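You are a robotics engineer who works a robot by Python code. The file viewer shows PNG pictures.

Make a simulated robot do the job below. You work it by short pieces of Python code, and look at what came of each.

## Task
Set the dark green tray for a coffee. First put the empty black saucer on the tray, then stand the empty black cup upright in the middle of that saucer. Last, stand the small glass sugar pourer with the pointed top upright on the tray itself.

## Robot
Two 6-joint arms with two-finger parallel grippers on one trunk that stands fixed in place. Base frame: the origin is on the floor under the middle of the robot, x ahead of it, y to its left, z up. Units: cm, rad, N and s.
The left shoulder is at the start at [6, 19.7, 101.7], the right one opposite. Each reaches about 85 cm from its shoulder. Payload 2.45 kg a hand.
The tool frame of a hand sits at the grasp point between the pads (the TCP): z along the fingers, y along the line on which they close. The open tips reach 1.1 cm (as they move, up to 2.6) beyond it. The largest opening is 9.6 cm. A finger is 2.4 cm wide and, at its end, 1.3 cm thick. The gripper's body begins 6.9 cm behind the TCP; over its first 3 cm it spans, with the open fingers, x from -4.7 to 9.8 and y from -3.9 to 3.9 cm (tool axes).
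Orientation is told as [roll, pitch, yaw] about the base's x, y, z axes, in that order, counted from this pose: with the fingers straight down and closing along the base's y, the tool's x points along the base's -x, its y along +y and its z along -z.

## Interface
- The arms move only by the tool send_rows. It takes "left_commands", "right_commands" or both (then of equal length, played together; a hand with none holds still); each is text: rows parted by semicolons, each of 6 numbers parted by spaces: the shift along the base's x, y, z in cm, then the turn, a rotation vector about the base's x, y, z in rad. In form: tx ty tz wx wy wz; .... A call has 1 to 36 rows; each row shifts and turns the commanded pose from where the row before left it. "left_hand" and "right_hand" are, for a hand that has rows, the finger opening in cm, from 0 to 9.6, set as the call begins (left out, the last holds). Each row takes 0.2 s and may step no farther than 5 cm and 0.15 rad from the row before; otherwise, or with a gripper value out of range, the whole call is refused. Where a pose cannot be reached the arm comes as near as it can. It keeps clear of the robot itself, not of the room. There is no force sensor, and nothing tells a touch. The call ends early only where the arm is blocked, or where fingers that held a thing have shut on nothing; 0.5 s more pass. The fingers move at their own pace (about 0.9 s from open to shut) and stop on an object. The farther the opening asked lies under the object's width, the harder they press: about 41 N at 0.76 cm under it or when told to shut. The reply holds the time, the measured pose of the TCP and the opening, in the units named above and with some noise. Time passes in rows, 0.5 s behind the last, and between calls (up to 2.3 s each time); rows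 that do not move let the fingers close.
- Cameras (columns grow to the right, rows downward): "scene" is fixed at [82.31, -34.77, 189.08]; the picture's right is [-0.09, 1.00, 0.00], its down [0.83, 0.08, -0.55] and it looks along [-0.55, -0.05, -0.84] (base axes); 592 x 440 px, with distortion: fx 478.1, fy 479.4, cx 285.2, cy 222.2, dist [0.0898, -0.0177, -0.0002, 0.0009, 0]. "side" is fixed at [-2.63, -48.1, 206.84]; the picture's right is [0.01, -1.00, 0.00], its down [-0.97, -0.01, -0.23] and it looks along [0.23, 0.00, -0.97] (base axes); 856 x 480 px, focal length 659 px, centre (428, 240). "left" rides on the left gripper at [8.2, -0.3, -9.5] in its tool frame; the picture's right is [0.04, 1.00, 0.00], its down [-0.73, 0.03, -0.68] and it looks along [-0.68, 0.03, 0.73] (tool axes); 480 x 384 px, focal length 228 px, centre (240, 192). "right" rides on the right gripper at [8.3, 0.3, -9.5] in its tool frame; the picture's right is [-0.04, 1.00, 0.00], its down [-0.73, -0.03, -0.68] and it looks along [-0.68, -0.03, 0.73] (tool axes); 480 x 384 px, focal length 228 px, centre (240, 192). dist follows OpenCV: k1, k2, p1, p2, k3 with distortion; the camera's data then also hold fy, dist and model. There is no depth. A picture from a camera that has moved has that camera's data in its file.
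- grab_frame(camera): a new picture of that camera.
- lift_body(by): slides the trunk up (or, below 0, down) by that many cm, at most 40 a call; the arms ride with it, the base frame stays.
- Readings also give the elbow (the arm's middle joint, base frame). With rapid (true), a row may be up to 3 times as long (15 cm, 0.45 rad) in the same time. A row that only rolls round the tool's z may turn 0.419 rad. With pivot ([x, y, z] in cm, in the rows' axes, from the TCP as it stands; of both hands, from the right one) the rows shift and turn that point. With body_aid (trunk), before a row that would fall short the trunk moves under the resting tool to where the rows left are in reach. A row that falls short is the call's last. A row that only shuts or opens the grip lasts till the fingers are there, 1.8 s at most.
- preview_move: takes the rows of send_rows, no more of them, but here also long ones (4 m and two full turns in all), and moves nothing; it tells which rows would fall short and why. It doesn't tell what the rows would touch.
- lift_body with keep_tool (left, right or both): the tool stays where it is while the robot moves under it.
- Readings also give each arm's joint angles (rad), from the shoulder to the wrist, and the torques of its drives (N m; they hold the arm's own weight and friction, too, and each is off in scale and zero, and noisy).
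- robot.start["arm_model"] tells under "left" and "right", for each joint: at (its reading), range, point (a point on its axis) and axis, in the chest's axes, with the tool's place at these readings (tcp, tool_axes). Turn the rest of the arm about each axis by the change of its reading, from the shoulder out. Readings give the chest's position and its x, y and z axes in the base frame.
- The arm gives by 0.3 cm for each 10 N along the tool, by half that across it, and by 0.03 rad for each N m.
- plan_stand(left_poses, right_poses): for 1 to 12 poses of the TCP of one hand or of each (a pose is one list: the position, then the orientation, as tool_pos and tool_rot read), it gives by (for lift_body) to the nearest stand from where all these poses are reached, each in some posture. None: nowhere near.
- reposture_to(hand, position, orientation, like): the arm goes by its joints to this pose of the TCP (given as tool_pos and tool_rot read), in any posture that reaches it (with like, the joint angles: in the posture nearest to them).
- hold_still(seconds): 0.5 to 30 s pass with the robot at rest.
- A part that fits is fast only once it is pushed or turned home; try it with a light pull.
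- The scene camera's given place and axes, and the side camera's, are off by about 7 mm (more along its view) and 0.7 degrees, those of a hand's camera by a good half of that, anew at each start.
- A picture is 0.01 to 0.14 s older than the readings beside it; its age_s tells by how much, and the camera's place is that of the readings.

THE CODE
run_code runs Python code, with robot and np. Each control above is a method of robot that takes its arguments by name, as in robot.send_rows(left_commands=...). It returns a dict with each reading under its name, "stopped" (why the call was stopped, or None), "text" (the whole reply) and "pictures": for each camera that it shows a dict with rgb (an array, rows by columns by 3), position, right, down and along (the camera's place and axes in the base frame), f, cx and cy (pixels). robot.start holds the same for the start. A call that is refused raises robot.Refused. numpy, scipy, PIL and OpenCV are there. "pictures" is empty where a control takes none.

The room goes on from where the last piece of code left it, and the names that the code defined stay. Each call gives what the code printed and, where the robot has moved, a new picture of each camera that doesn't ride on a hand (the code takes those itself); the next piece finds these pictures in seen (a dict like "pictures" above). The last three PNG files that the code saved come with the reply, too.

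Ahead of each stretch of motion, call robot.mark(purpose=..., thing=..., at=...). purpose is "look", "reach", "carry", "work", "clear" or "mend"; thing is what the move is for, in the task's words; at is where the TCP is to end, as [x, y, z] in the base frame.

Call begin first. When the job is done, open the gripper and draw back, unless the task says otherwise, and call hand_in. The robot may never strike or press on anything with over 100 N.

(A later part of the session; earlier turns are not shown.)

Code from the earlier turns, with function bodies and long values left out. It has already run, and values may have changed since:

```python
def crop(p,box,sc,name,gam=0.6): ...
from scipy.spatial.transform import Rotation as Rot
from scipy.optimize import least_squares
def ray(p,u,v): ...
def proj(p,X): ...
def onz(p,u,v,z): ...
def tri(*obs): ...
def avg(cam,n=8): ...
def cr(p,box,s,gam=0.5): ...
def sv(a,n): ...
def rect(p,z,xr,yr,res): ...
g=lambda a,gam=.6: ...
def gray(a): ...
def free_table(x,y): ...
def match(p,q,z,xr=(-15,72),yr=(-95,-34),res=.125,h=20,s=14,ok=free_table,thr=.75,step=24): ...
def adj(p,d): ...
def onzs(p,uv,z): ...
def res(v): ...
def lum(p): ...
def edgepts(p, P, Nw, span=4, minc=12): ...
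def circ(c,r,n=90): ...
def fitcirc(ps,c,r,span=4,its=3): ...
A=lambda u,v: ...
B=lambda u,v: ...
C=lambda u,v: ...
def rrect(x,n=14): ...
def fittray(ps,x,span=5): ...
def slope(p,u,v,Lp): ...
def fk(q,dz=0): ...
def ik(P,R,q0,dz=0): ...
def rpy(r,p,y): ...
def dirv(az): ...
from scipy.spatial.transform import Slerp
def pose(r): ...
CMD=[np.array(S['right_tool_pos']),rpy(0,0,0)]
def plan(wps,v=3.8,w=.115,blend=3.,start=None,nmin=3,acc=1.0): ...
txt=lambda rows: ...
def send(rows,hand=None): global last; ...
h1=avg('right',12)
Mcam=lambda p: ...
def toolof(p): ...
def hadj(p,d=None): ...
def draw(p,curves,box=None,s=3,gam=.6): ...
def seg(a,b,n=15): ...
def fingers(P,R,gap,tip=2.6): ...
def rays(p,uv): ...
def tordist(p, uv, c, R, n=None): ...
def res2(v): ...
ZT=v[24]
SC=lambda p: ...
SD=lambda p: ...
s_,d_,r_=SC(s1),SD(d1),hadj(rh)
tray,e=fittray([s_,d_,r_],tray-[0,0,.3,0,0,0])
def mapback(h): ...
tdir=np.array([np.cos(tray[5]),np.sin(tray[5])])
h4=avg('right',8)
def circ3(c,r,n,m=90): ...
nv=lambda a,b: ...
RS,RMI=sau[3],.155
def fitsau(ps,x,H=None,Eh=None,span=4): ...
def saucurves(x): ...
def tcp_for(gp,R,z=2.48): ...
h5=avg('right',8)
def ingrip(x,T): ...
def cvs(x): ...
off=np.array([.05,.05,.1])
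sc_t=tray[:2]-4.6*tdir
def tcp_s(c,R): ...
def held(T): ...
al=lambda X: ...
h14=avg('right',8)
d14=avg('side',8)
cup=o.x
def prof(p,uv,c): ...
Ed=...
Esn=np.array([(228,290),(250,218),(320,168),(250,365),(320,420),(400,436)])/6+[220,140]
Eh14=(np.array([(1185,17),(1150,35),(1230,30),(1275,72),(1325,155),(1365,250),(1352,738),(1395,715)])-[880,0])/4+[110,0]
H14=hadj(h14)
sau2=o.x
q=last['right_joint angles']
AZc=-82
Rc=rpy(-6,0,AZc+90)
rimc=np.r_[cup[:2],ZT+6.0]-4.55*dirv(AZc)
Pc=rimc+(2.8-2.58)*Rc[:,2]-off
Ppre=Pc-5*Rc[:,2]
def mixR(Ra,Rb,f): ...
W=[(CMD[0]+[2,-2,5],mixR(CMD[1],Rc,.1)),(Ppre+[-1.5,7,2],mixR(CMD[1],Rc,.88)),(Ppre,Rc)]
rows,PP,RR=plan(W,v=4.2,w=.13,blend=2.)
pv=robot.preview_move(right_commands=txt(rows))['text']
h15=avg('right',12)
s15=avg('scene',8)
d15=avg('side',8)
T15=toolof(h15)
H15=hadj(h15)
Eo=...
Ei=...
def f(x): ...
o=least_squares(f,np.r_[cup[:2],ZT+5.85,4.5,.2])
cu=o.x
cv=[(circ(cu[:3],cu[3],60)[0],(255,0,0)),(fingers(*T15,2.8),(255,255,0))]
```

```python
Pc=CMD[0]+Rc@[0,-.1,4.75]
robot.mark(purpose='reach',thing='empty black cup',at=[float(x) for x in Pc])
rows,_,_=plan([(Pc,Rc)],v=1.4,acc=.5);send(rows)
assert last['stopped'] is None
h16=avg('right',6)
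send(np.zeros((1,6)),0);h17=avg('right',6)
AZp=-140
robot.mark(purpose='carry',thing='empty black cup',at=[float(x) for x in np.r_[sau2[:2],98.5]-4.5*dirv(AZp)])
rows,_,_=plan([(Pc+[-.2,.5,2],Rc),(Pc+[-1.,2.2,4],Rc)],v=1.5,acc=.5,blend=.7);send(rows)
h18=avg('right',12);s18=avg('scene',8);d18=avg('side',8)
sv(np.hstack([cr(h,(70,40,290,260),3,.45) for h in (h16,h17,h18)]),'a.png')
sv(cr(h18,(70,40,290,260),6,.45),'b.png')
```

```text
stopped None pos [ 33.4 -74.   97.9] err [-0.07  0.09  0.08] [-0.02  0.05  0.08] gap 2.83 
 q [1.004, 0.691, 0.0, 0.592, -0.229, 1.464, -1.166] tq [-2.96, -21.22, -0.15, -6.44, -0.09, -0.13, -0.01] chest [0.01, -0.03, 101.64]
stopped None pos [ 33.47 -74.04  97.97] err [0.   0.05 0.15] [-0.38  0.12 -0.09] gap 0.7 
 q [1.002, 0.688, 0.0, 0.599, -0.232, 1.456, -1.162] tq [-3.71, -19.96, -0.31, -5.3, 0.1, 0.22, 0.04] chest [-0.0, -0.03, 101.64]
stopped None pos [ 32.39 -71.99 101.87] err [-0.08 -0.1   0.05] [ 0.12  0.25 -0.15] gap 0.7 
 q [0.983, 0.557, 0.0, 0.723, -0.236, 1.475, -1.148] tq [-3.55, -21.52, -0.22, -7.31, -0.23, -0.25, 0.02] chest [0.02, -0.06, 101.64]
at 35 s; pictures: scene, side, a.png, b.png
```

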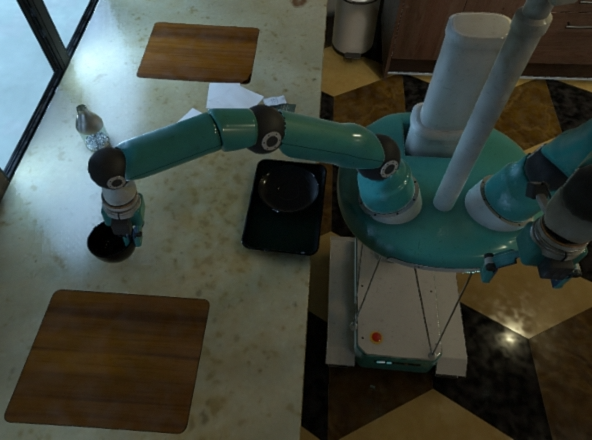

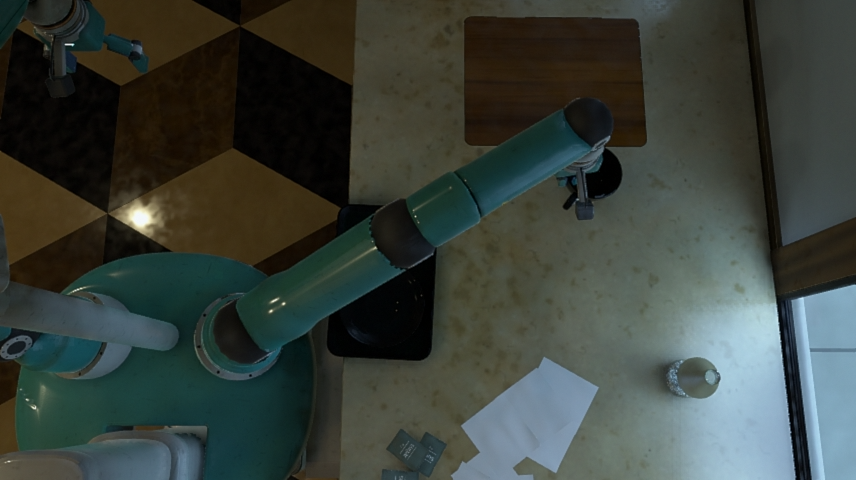

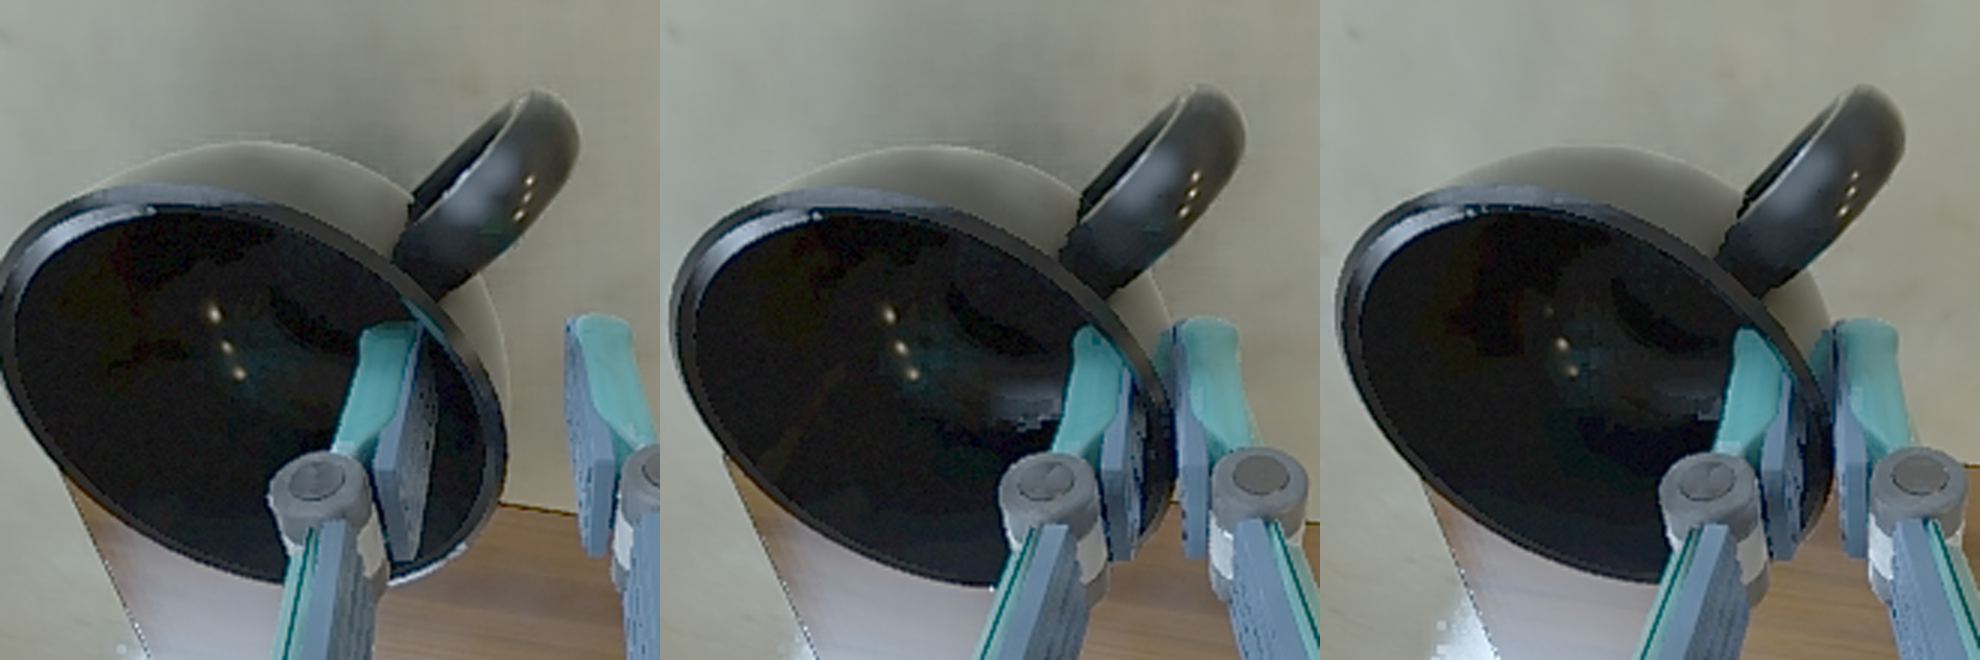

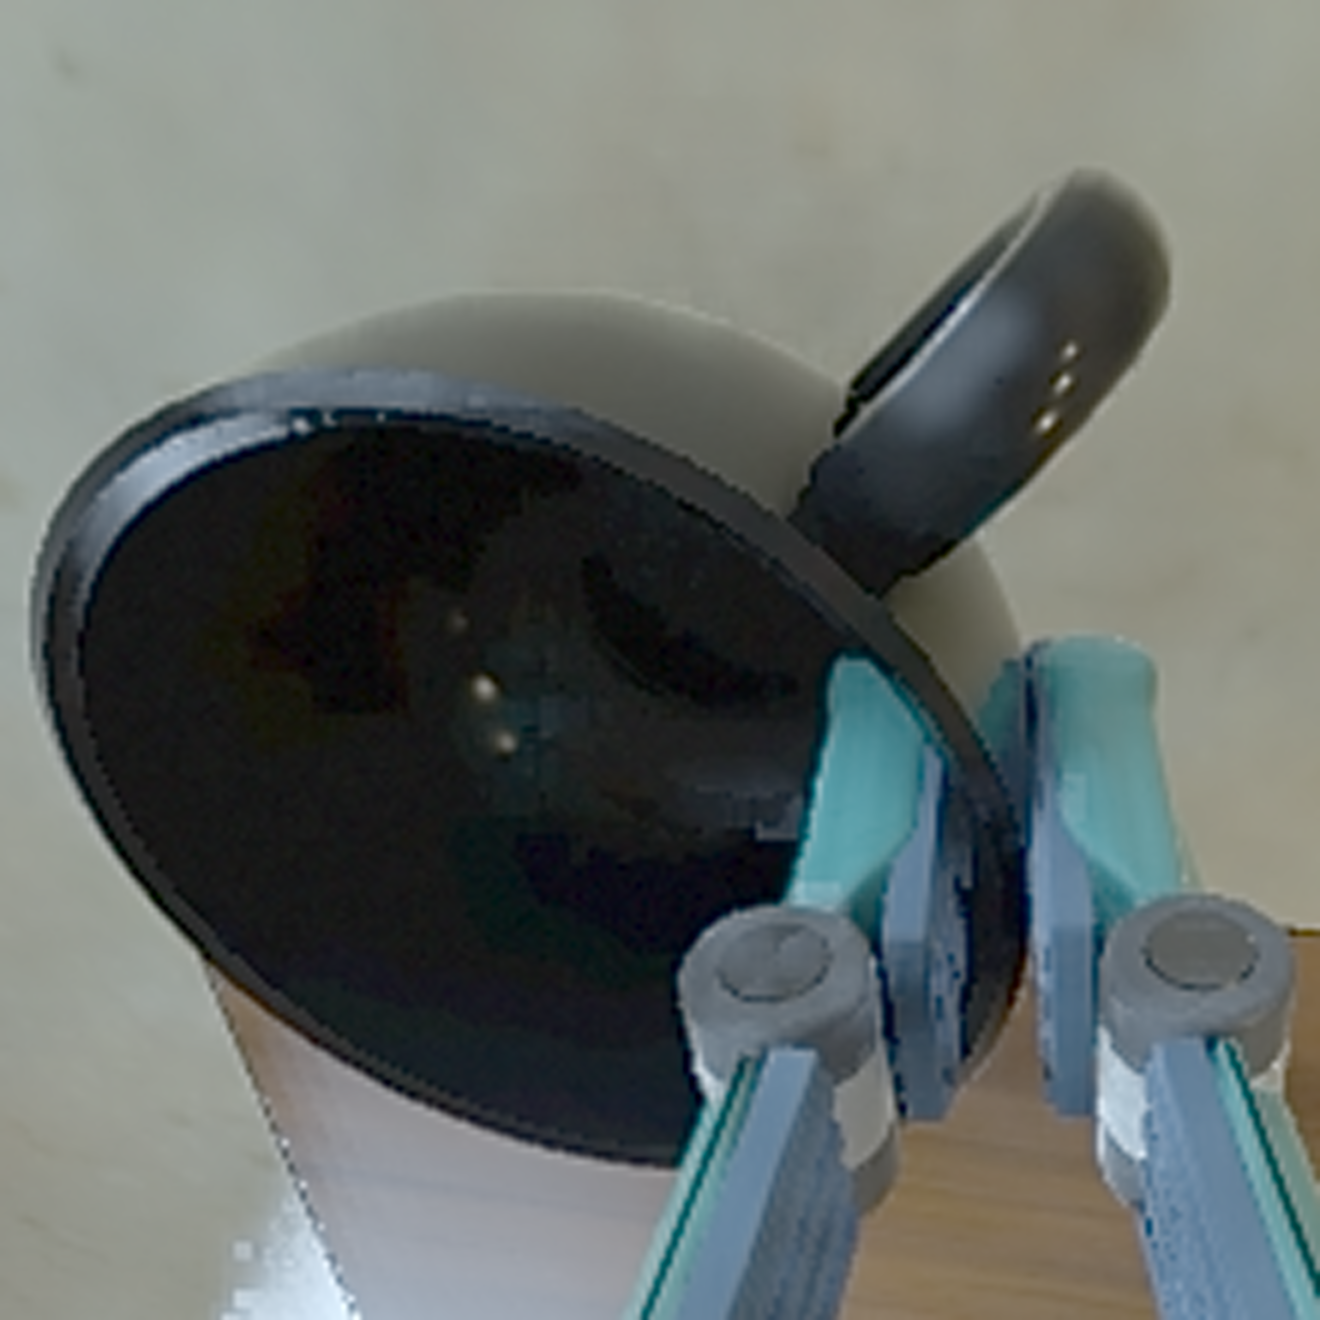

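```python
def fitcup(h,Eo,Ei):
    H=hadj(h);T=toolof(h)
    f=lambda x:np.r_[(tordist(H,Eo,x[:3],4.53,nv(*x[3:5]))-x[5])/.03,(tordist(H,Ei,x[:3],4.53,nv(*x[3:5]))+x[5])/.04]
    o=least_squares(f,np.r_[T[0]+T[1]@[0,-4.5,.4],0,0,.2]);x=o.x
    c=T[1].T@(x[:3]-T[0]);n=T[1].T@nv(*x[3:5]);print(x[:3],np.degrees(x[3:5]),x[5],'tool',c,np.degrees(n[:2]),o.fun.std());return c,n
Eo18=np.array([(30,630),(45,525),(95,455),(170,403),(260,373),(370,364),(500,385),(620,426),(720,478),(900,615),(965,700),(1010,795),(50,730),(100,833),(205,957),(290,1025),(400,1090),(530,1145),(650,1170),(1020,985),(990,1055)])/6+[70,40]
Ei18=np.array([(82,650),(100,560),(160,492),(240,448),(340,428),(450,430),(560,455),(660,500),(760,565),(850,645)])/6+[70,40]
cc_t,cn_t=fitcup(h18,Eo18,Ei18)
Eo16=np.array([(25,228),(75,198),(150,184),(250,200),(320,226),(385,263),(440,308),(485,375),(10,385),(62,470),(130,523),(200,560),(270,581),(507,470),(490,525),(420,583)])/3+[70,40]
Ei16=np.array([(14,320),(30,265),(75,230),(150,216),(230,220),(300,243),(370,281)])/3+[70,40]
fitcup(h16,Eo16,Ei16)
cv=[(circ(sau2,RS)[0],(255,0,0)),(circ(sau2-[0,0,1.3],2.6,30)[0],(255,0,255))]
sv(np.hstack([draw(SC(s18),cv,(250,155,330,225),9,.4),draw(SD(d14),cv,(332,262,428,346),7.5,.4),draw(H14,cv,(160,0,260,210),3,.5)]),'a.png')
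```

```text
[ 32.88 -76.25 101.62] [ 1.45 -3.74] 0.20302860217162072 tool [ 0.09 -4.34  0.57] [-0.69 -9.74] 0.6174664222410239
[ 33.9  -78.41  97.94] [ 1.5  -2.13] 0.17531098205319384 tool [ 0.24 -4.47  0.22] [-0.95 -8.33] 0.9991772538723858
at 35 s; pictures: a.png
```

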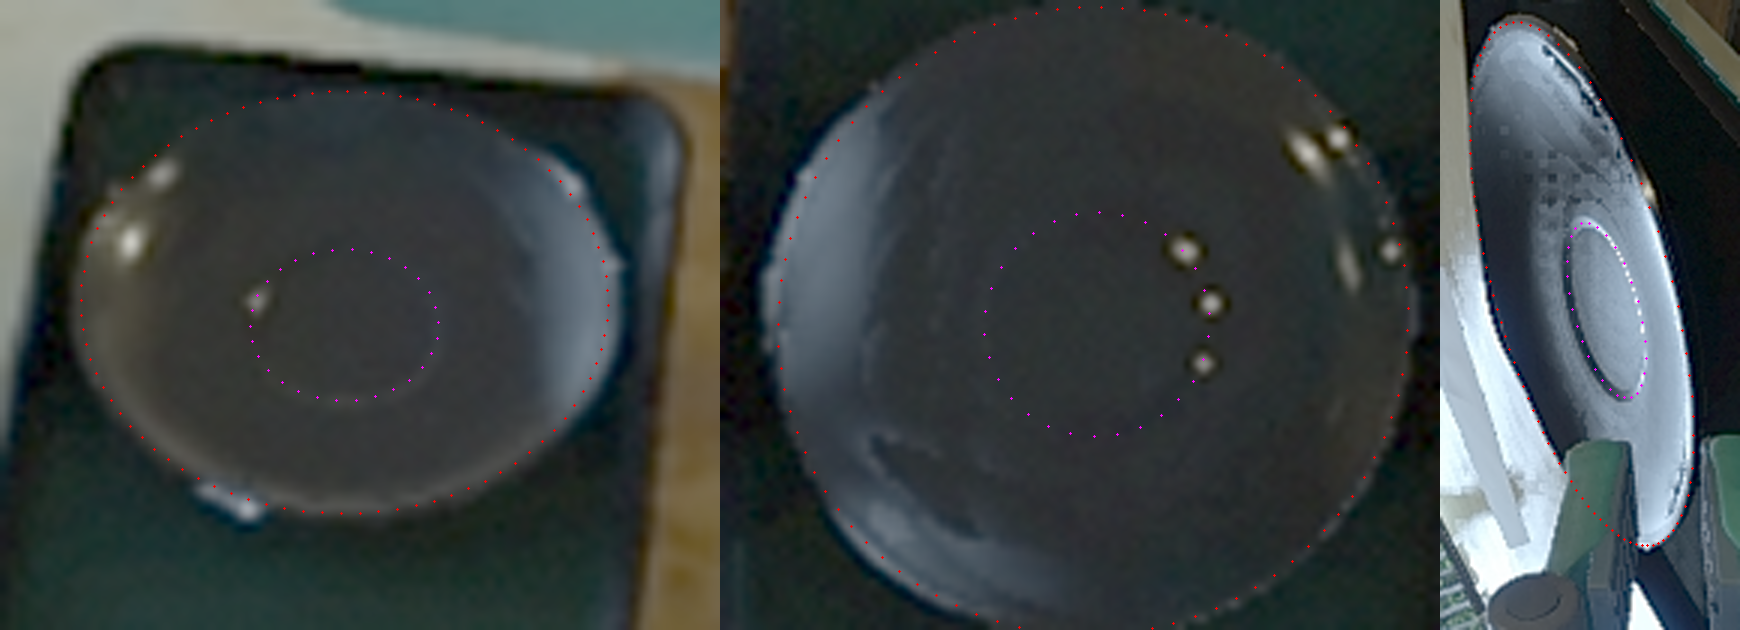

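```python
Rq=rpy(-8.5,0,AZp+90);off=np.array([0,.03,.05])
def tcp_c(c,R): return np.array(c)-R@cc_t-off
c0=CMD[0]+Rc@cc_t;ct=np.array([11.35,-40.5])
W=[]
for f,z in((.15,103.3),(.5,104.3),(.93,104.),(1,102.),(1,100.3)):
    R=rpy(-8.5,0,AZc+90+(AZp-AZc)*min(1,f/.93));W.append((tcp_c(np.r_[c0[:2]*(1-f)+ct*f,z],R),R))
rows,PP,RR=plan(W,v=3.2,w=.1,blend=1.,acc=.7)
pv=robot.preview_move(right_commands=txt(np.vstack([rows,[0,0,-1.8,0,0,0]])))['text'];print(len(rows),pv)
assert 'every row is in reach' in pv
robot.mark(purpose='carry',thing='empty black cup',at=[float(x) for x in W[-1][0]-[0,0,1.6]])
send(rows)
h19=avg('right',12);s19=avg('scene',8);d19=avg('side',8);T19=toolof(h19);print(T19[0]-CMD[0])
cv=[(circ(sau2,RS)[0],(255,0,0)),(circ(T19[0]+T19[1]@cc_t,4.53,60)[0],(0,255,0))]
sv(draw(hadj(h19),cv,(40,0,360,290),4,.45),'a.png')
sv(np.hstack([draw(SC(s19),cv,(245,135,335,225),9,.4),draw(SD(d19),cv,(335,258,425,348),9,.4)]),'b.png')
```

```text
18 every row is in reach
stopped None pos [ 14.67 -37.54 100.29] err [-0.09  0.24  0.12] [-0.11 -0.05 -0.08] gap 0.7 
 q [0.606, -0.557, 0.0, 2.443, -0.478, 1.133, 0.468] tq [0.12, -1.81, -0.12, -6.65, -0.38, 0.23, 0.02] chest [-0.01, -0.05, 101.64]
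[ 0.02  0.16 -0.03]
at 40 s; pictures: scene, side, a.png, b.png
```

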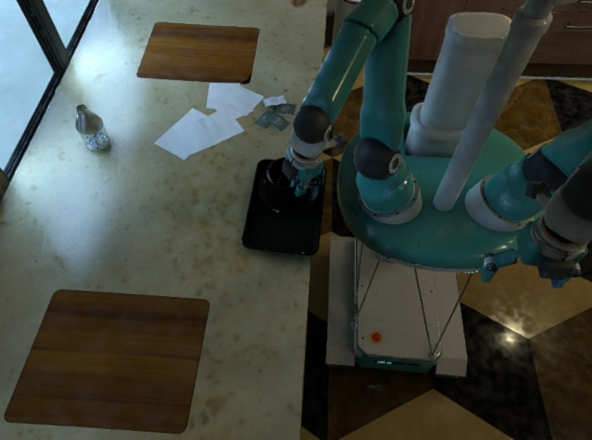

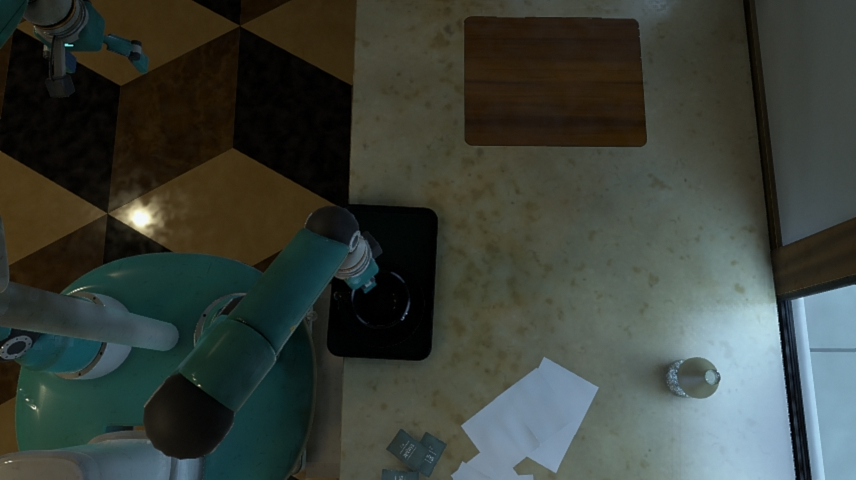

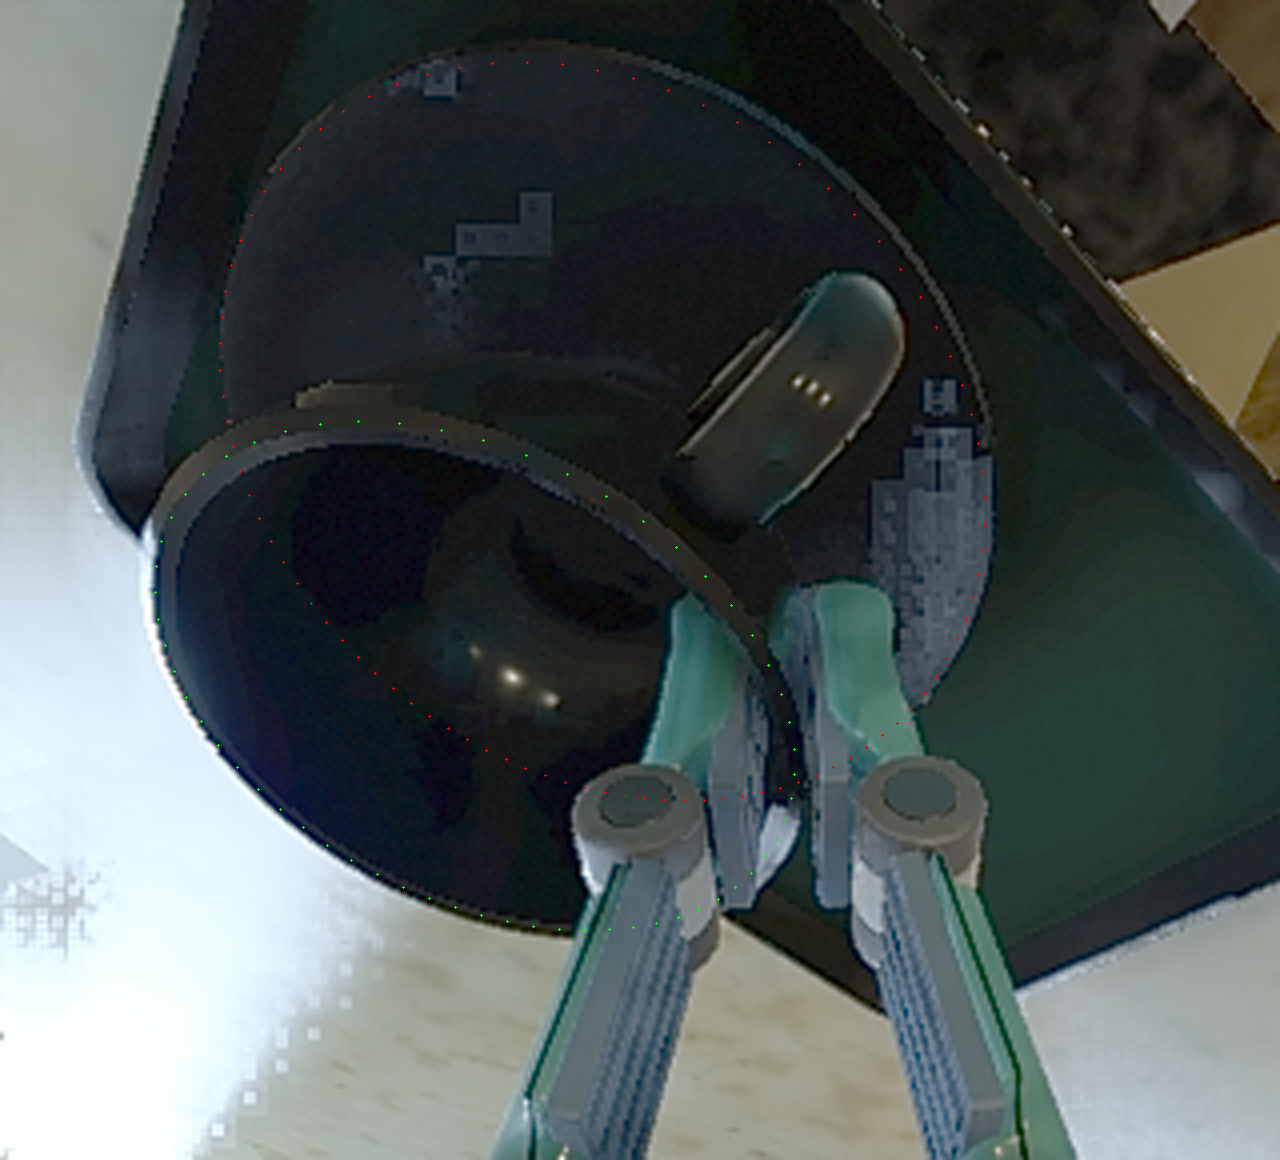

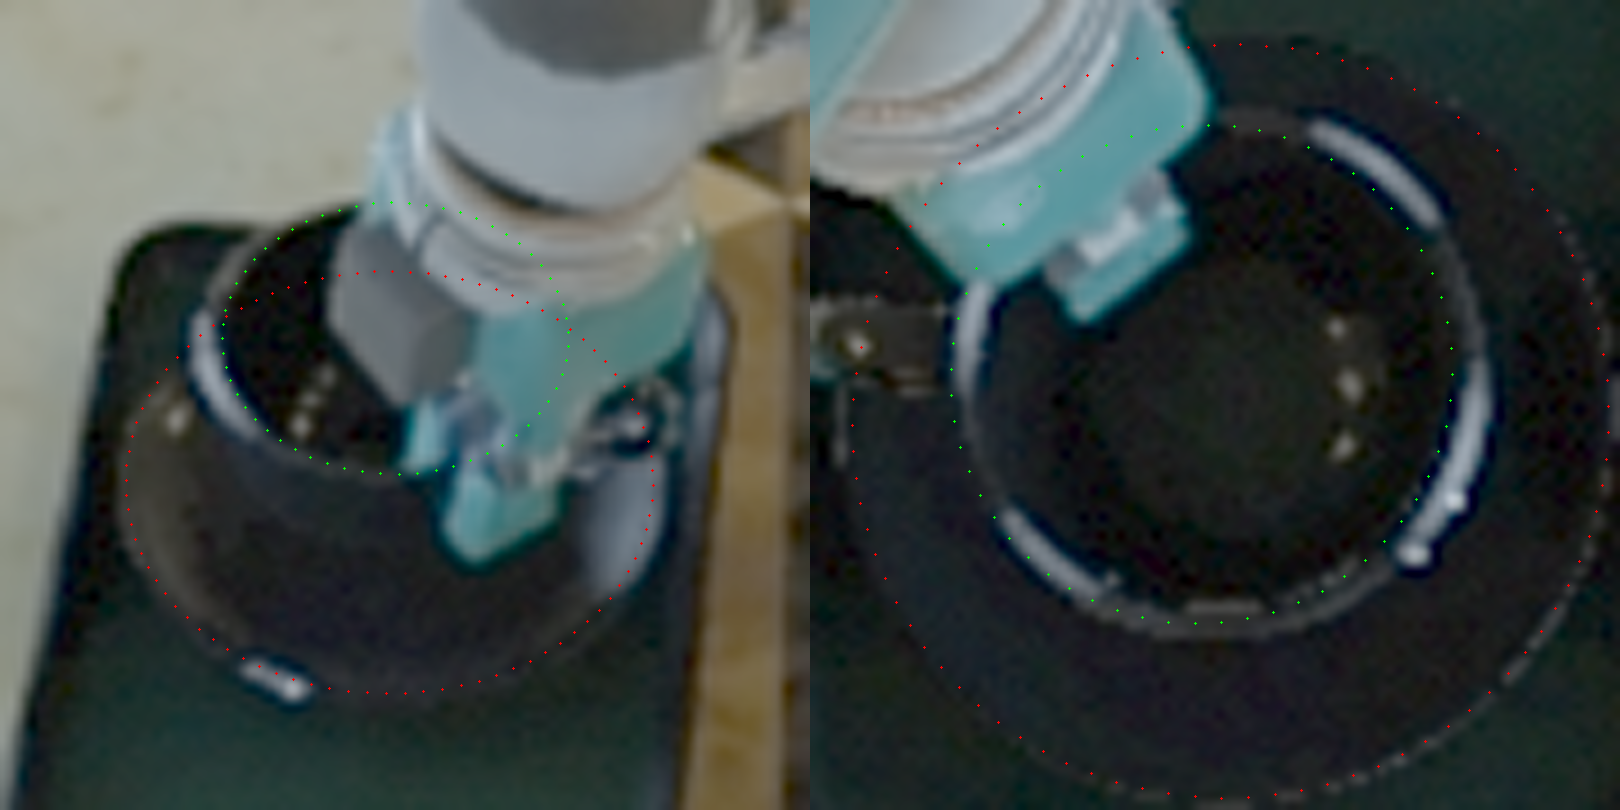

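```python
Pd=CMD[0]+[-.03,.15,-1.55]
robot.mark(purpose='carry',thing='empty black cup',at=[float(x) for x in Pd])
rows,_,_=plan([(Pd,Rq)],v=.6,acc=.25);send(rows)
h20=avg('right',12);s20=avg('scene',8);d20=avg('side',8);T20=toolof(h20);print(T20[0]-CMD[0])
cv=[(circ(sau2,RS)[0],(255,0,0)),(circ(T20[0]+T20[1]@cc_t,4.53,60)[0],(0,255,0))]
sv(draw(hadj(h20),cv,(40,0,360,290),4,.45),'a.png')
cv=[(circ(sau2,RS)[0],(255,0,0)),(circ([*sau2[:2],98.7],4.53,60)[0],(0,255,0))]
sv(np.hstack([draw(SC(s20),cv,(245,135,335,225),9,.4),draw(SD(d20),cv,(335,258,425,348),9,.4)]),'b.png')
```

```text
stopped None pos [ 14.68 -37.63  98.81] err [-0.05  0.    0.19] [-0.38  0.1  -0.02] gap 0.7 
 q [0.628, -0.531, 0.0, 2.485, -0.499, 1.065, 0.485] tq [-0.06, -1.53, -0.14, -5.15, -0.31, 0.2, 0.0] chest [-0.01, -0.01, 101.65]
[0.02 0.07 0.1 ]
at 41 s; pictures: scene, side, a.png, b.png
```

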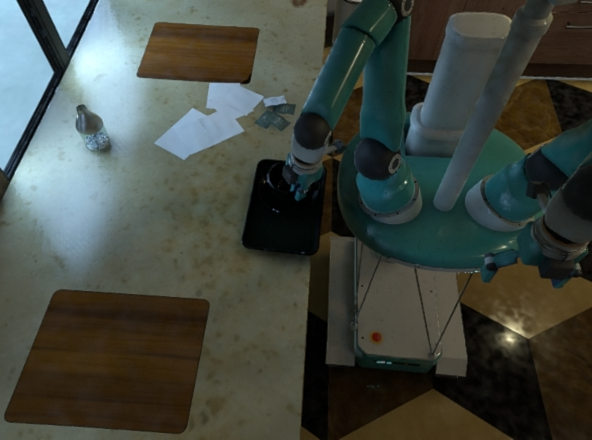

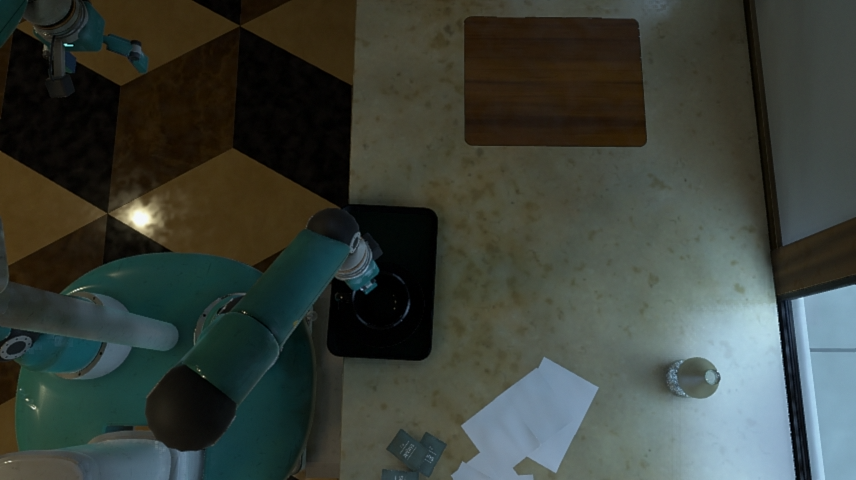

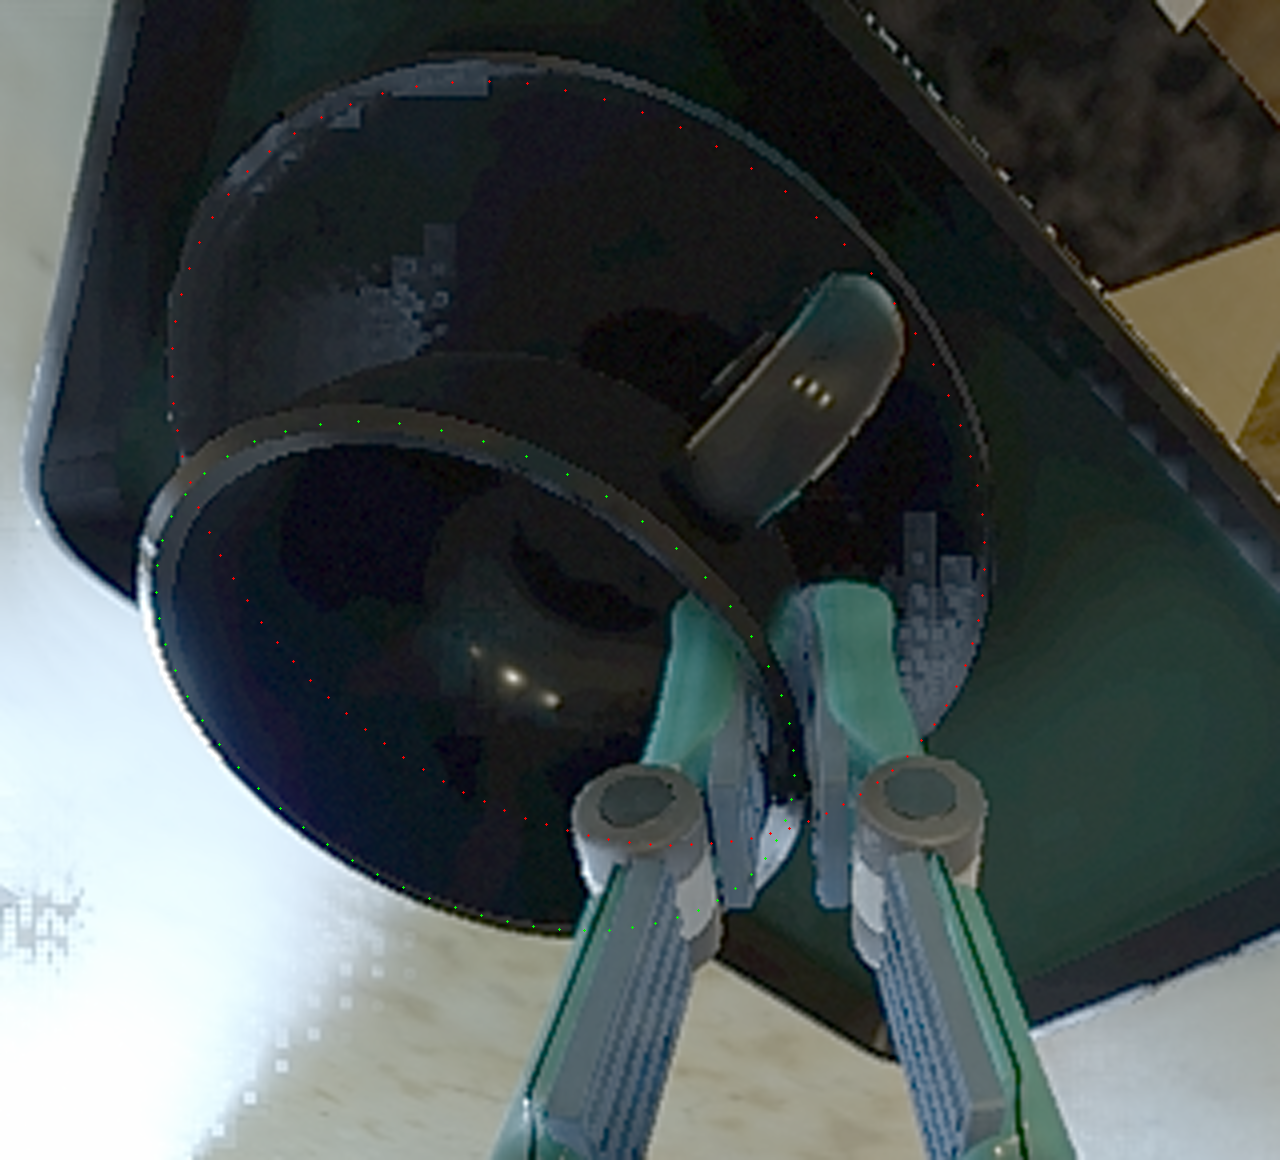

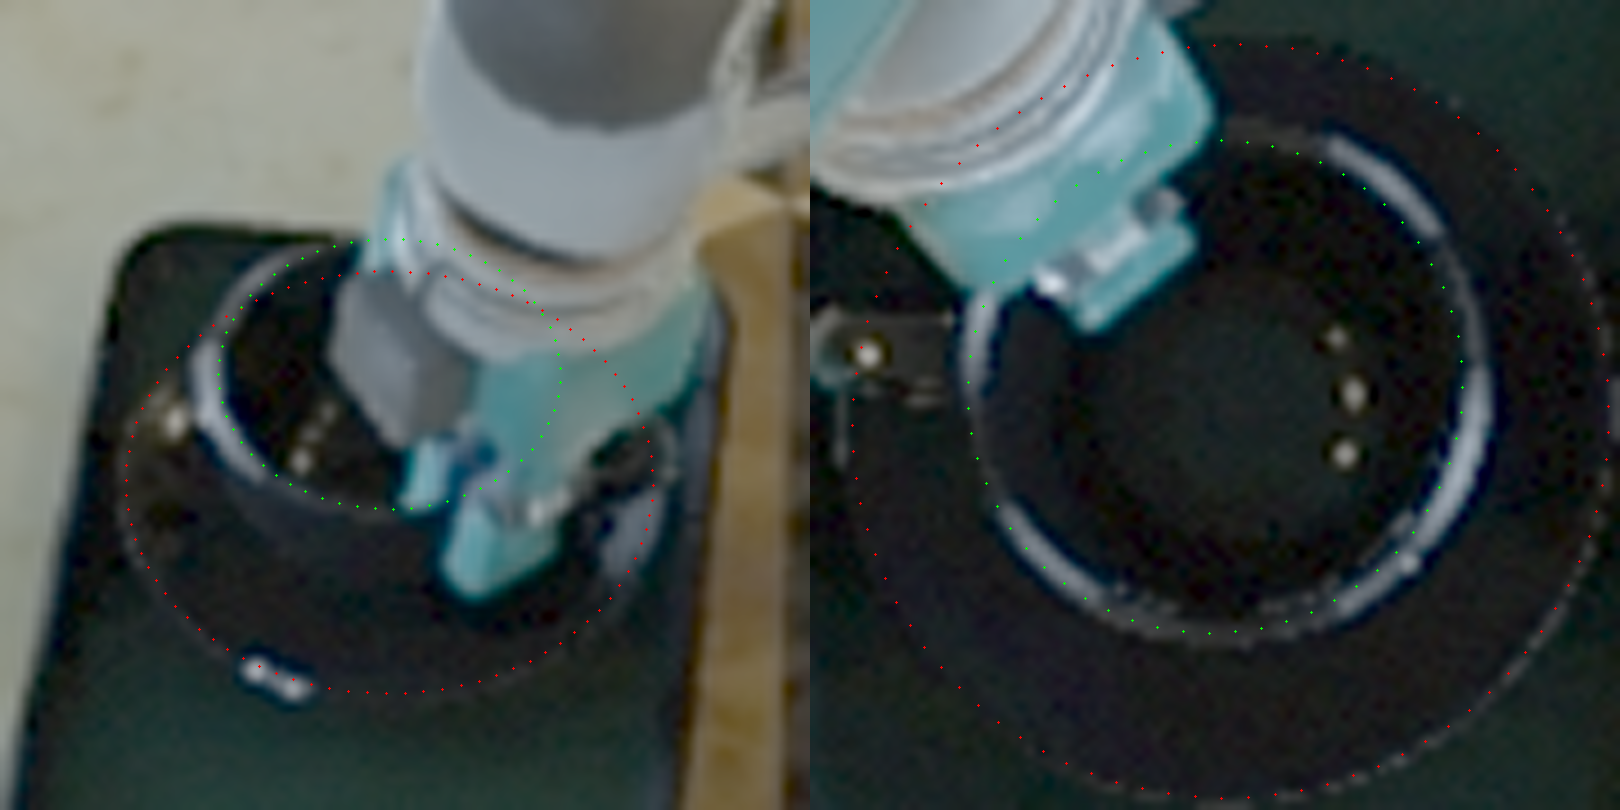

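```python
po=np.array([-.6,-91.95]);AZs=-100;TL=47;Rs_=rpy(0,-TL,AZs)
Ps=np.r_[po,ZT+4.7]-.3*Rs_[:,2];Ppre=Ps-8*Rs_[:,2]
Pup=CMD[0]-6.5*Rq[:,2]
W=[(Pup,Rq),(Pup+[-2.,-6,2.2],mixR(Rq,Rs_,.12)),(Ps-14*Rs_[:,2],mixR(Rq,Rs_,.95)),(Ppre,Rs_)]
rows,PP,RR=plan(W,v=4.2,w=.13,blend=1.3,acc=.8)
pv=robot.preview_move(right_commands=txt(np.vstack([rows,np.r_[Ps-Ppre,0,0,0]])))['text'];print(len(rows),pv)
k=int(np.argmax(PP[:,2]>CMD[0][2]+4.5));print(k,PP[:k+2])
assert 'every row is in reach' in pv
rows1,_,_=plan([(CMD[0]-5*Rq[:,2],Rq)],v=2.,acc=.9)
robot.mark(purpose='clear',thing='empty black cup',at=[float(x) for x in CMD[0]-5*Rq[:,2]])
send(np.vstack([np.zeros((3,6)),rows1]),2.6)
h21=avg('right',8)
assert last['stopped'] is None
rows,PP,RR=plan(W[1:],v=4.2,w=.13,blend=1.5,acc=1.)
robot.mark(purpose='reach',thing='small glass sugar pourer',at=[float(x) for x in Ps])
send(rows,9.6)
h22=avg('right',12);s22=avg('scene',8);d22=avg('side',8);T22=toolof(h22);print(T22[0]-CMD[0])
def pcv(c,z0=None):
    z0=ZT if z0 is None else z0
    return [(circ([*c,z0],3.0,40)[0],(255,0,0)),(circ([*c,z0+7.15],3.2,40)[0],(0,255,0)),(circ([*c,z0+12.9],1.1,20)[0],(255,0,255))]
sv(draw(hadj(h22),pcv(po),None,3,.8),'a.png')
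sv(draw(hadj(h21),cv,(40,0,360,290),3,.45),'b.png')
```

```text
21 every row is in reach
4 [[ 14.73 -37.63  98.62]
 [ 14.78 -37.59  99.07]
 [ 14.92 -37.48 100.26]
 [ 15.14 -37.3  102.19]
 [ 15.24 -37.6  104.81]
 [ 14.3  -40.51 106.33]]
stopped None pos [ 15.17 -37.18 103.61] err [-0.13 -0.02  0.04] [ 0.01 -0.1  -0.02] gap 2.64 
 q [0.483, -0.585, 0.0, 2.351, -0.464, 1.293, 0.52] tq [0.41, -0.69, -0.15, -6.11, -0.18, 0.19, 0.02] chest [-0.01, -0.04, 101.64]
stopped None pos [  0.43 -85.8  102.23] err [-0.02  0.17 -0.01] [ 0.19 -0.31  0.08] gap 9.58 
 q [1.641, 0.291, 0.0, 1.365, -0.187, 0.328, 0.272] tq [0.42, -19.16, -0.18, -7.28, -0.19, -1.08, 0.04] chest [-0.01, -0.04, 101.64]
[0.04 0.13 0.06]
at 48 s; pictures: scene, side, a.png, b.png
```

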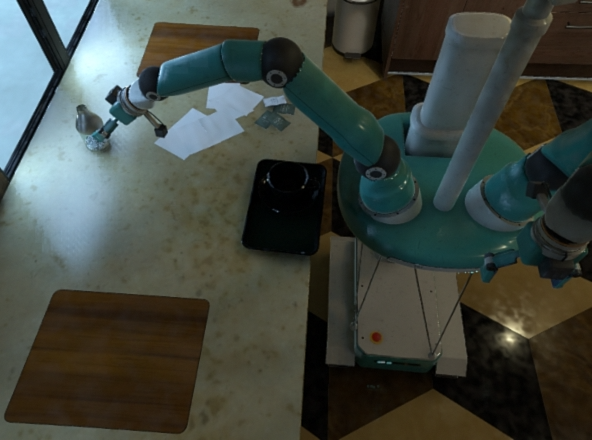

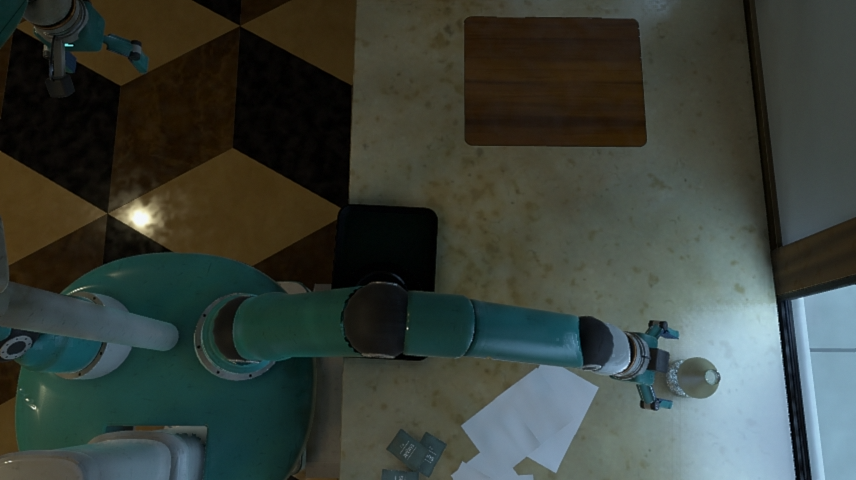

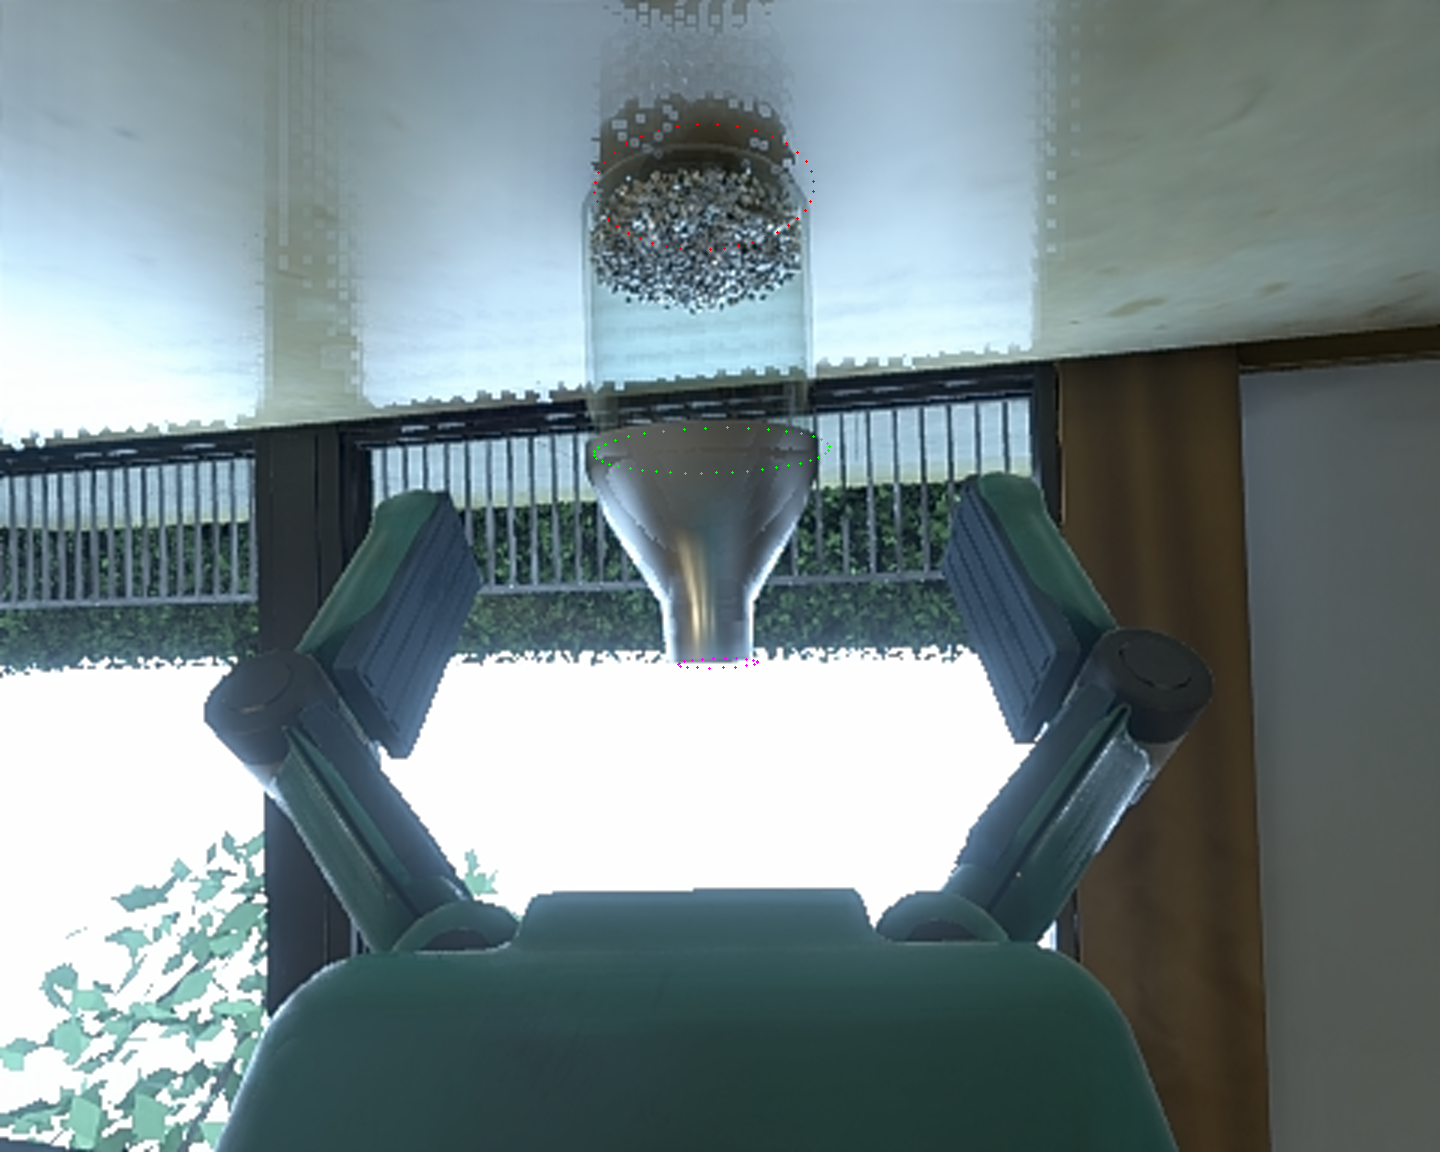

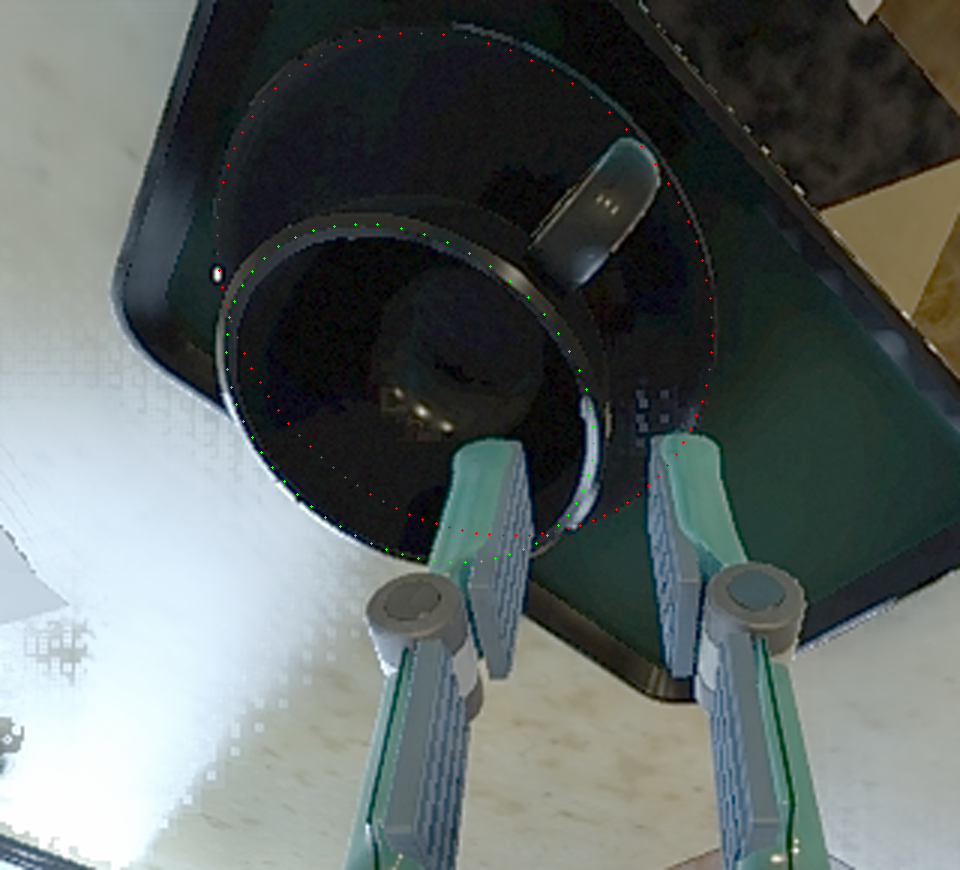

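```python
Pg=Ps-.27*Rs_[:,1]+.2*dirv(AZs)
AZq=-135;Rq2=rpy(0,-TL,AZq);pt=tray[:2]+7.8*tdir+[0,-.4];print(pt)
robot.mark(purpose='reach',thing='small glass sugar pourer',at=[float(x) for x in Pg])
rows,_,_=plan([(Pg,Rs_)],v=2.,acc=.6);send(rows)
assert last['stopped'] is None
h23=avg('right',6)
send(np.zeros((1,6)),5.3);h24=avg('right',6);zgrip=last['right_tool_pos'][2]
assert 5.6<last['right_finger_gap']<6.6
robot.mark(purpose='carry',thing='small glass sugar pourer',at=[float(x) for x in np.r_[pt,Pg[2]+.35]])
rows,_,_=plan([(Pg+[0,0,1.5],Rs_),(Pg+[.6,1.,4],Rs_)],v=1.5,acc=.55,blend=.6);send(rows)
h25=avg('right',8);s25=avg('scene',6);d25=avg('side',6)
sv(np.hstack([cr(h,(155,90,315,330),4,.7) for h in (h23,h24,h25)]),'a.png')
cv=pcv(po+[.6,1.],ZT+4)
sv(np.hstack([draw(SC(s25),cv,(55,75,165,165),7,.8),draw(SD(d25),cv,(630,320,750,425),6,.8)]),'b.png')
```

```text
[ 23.45 -41.4 ]
stopped None pos [ -0.84 -91.81  96.92] err [0.02 0.07 0.14] [ 0.19 -0.31  0.08] gap 9.58 
 q [1.655, 0.555, 0.0, 1.051, -0.124, 0.375, 0.204] tq [0.21, -21.01, -0.11, -7.7, -0.18, -1.02, 0.07] chest [-0.01, -0.04, 101.64]
stopped None pos [ -0.81 -91.79  96.89] err [0.05 0.09 0.11] [ 0.09 -0.25  0.16] gap 6.3 
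 q [1.653, 0.555, 0.0, 1.051, -0.131, 0.375, 0.209] tq [0.09, -21.29, -0.11, -7.23, 0.0, -0.91, -0.01] chest [-0.02, -0.03, 101.64]
stopped None pos [ -0.27 -90.78 100.97] err [-0.01  0.1   0.19] [ 0.22 -0.2   0.07] gap 6.3 
 q [1.646, 0.476, 0.0, 1.063, -0.127, 0.442, 0.208] tq [0.4, -22.3, -0.09, -8.59, -0.18, -1.22, 0.03] chest [-0.01, -0.06, 101.64]
at 52 s; pictures: scene, side, a.png, b.png
```

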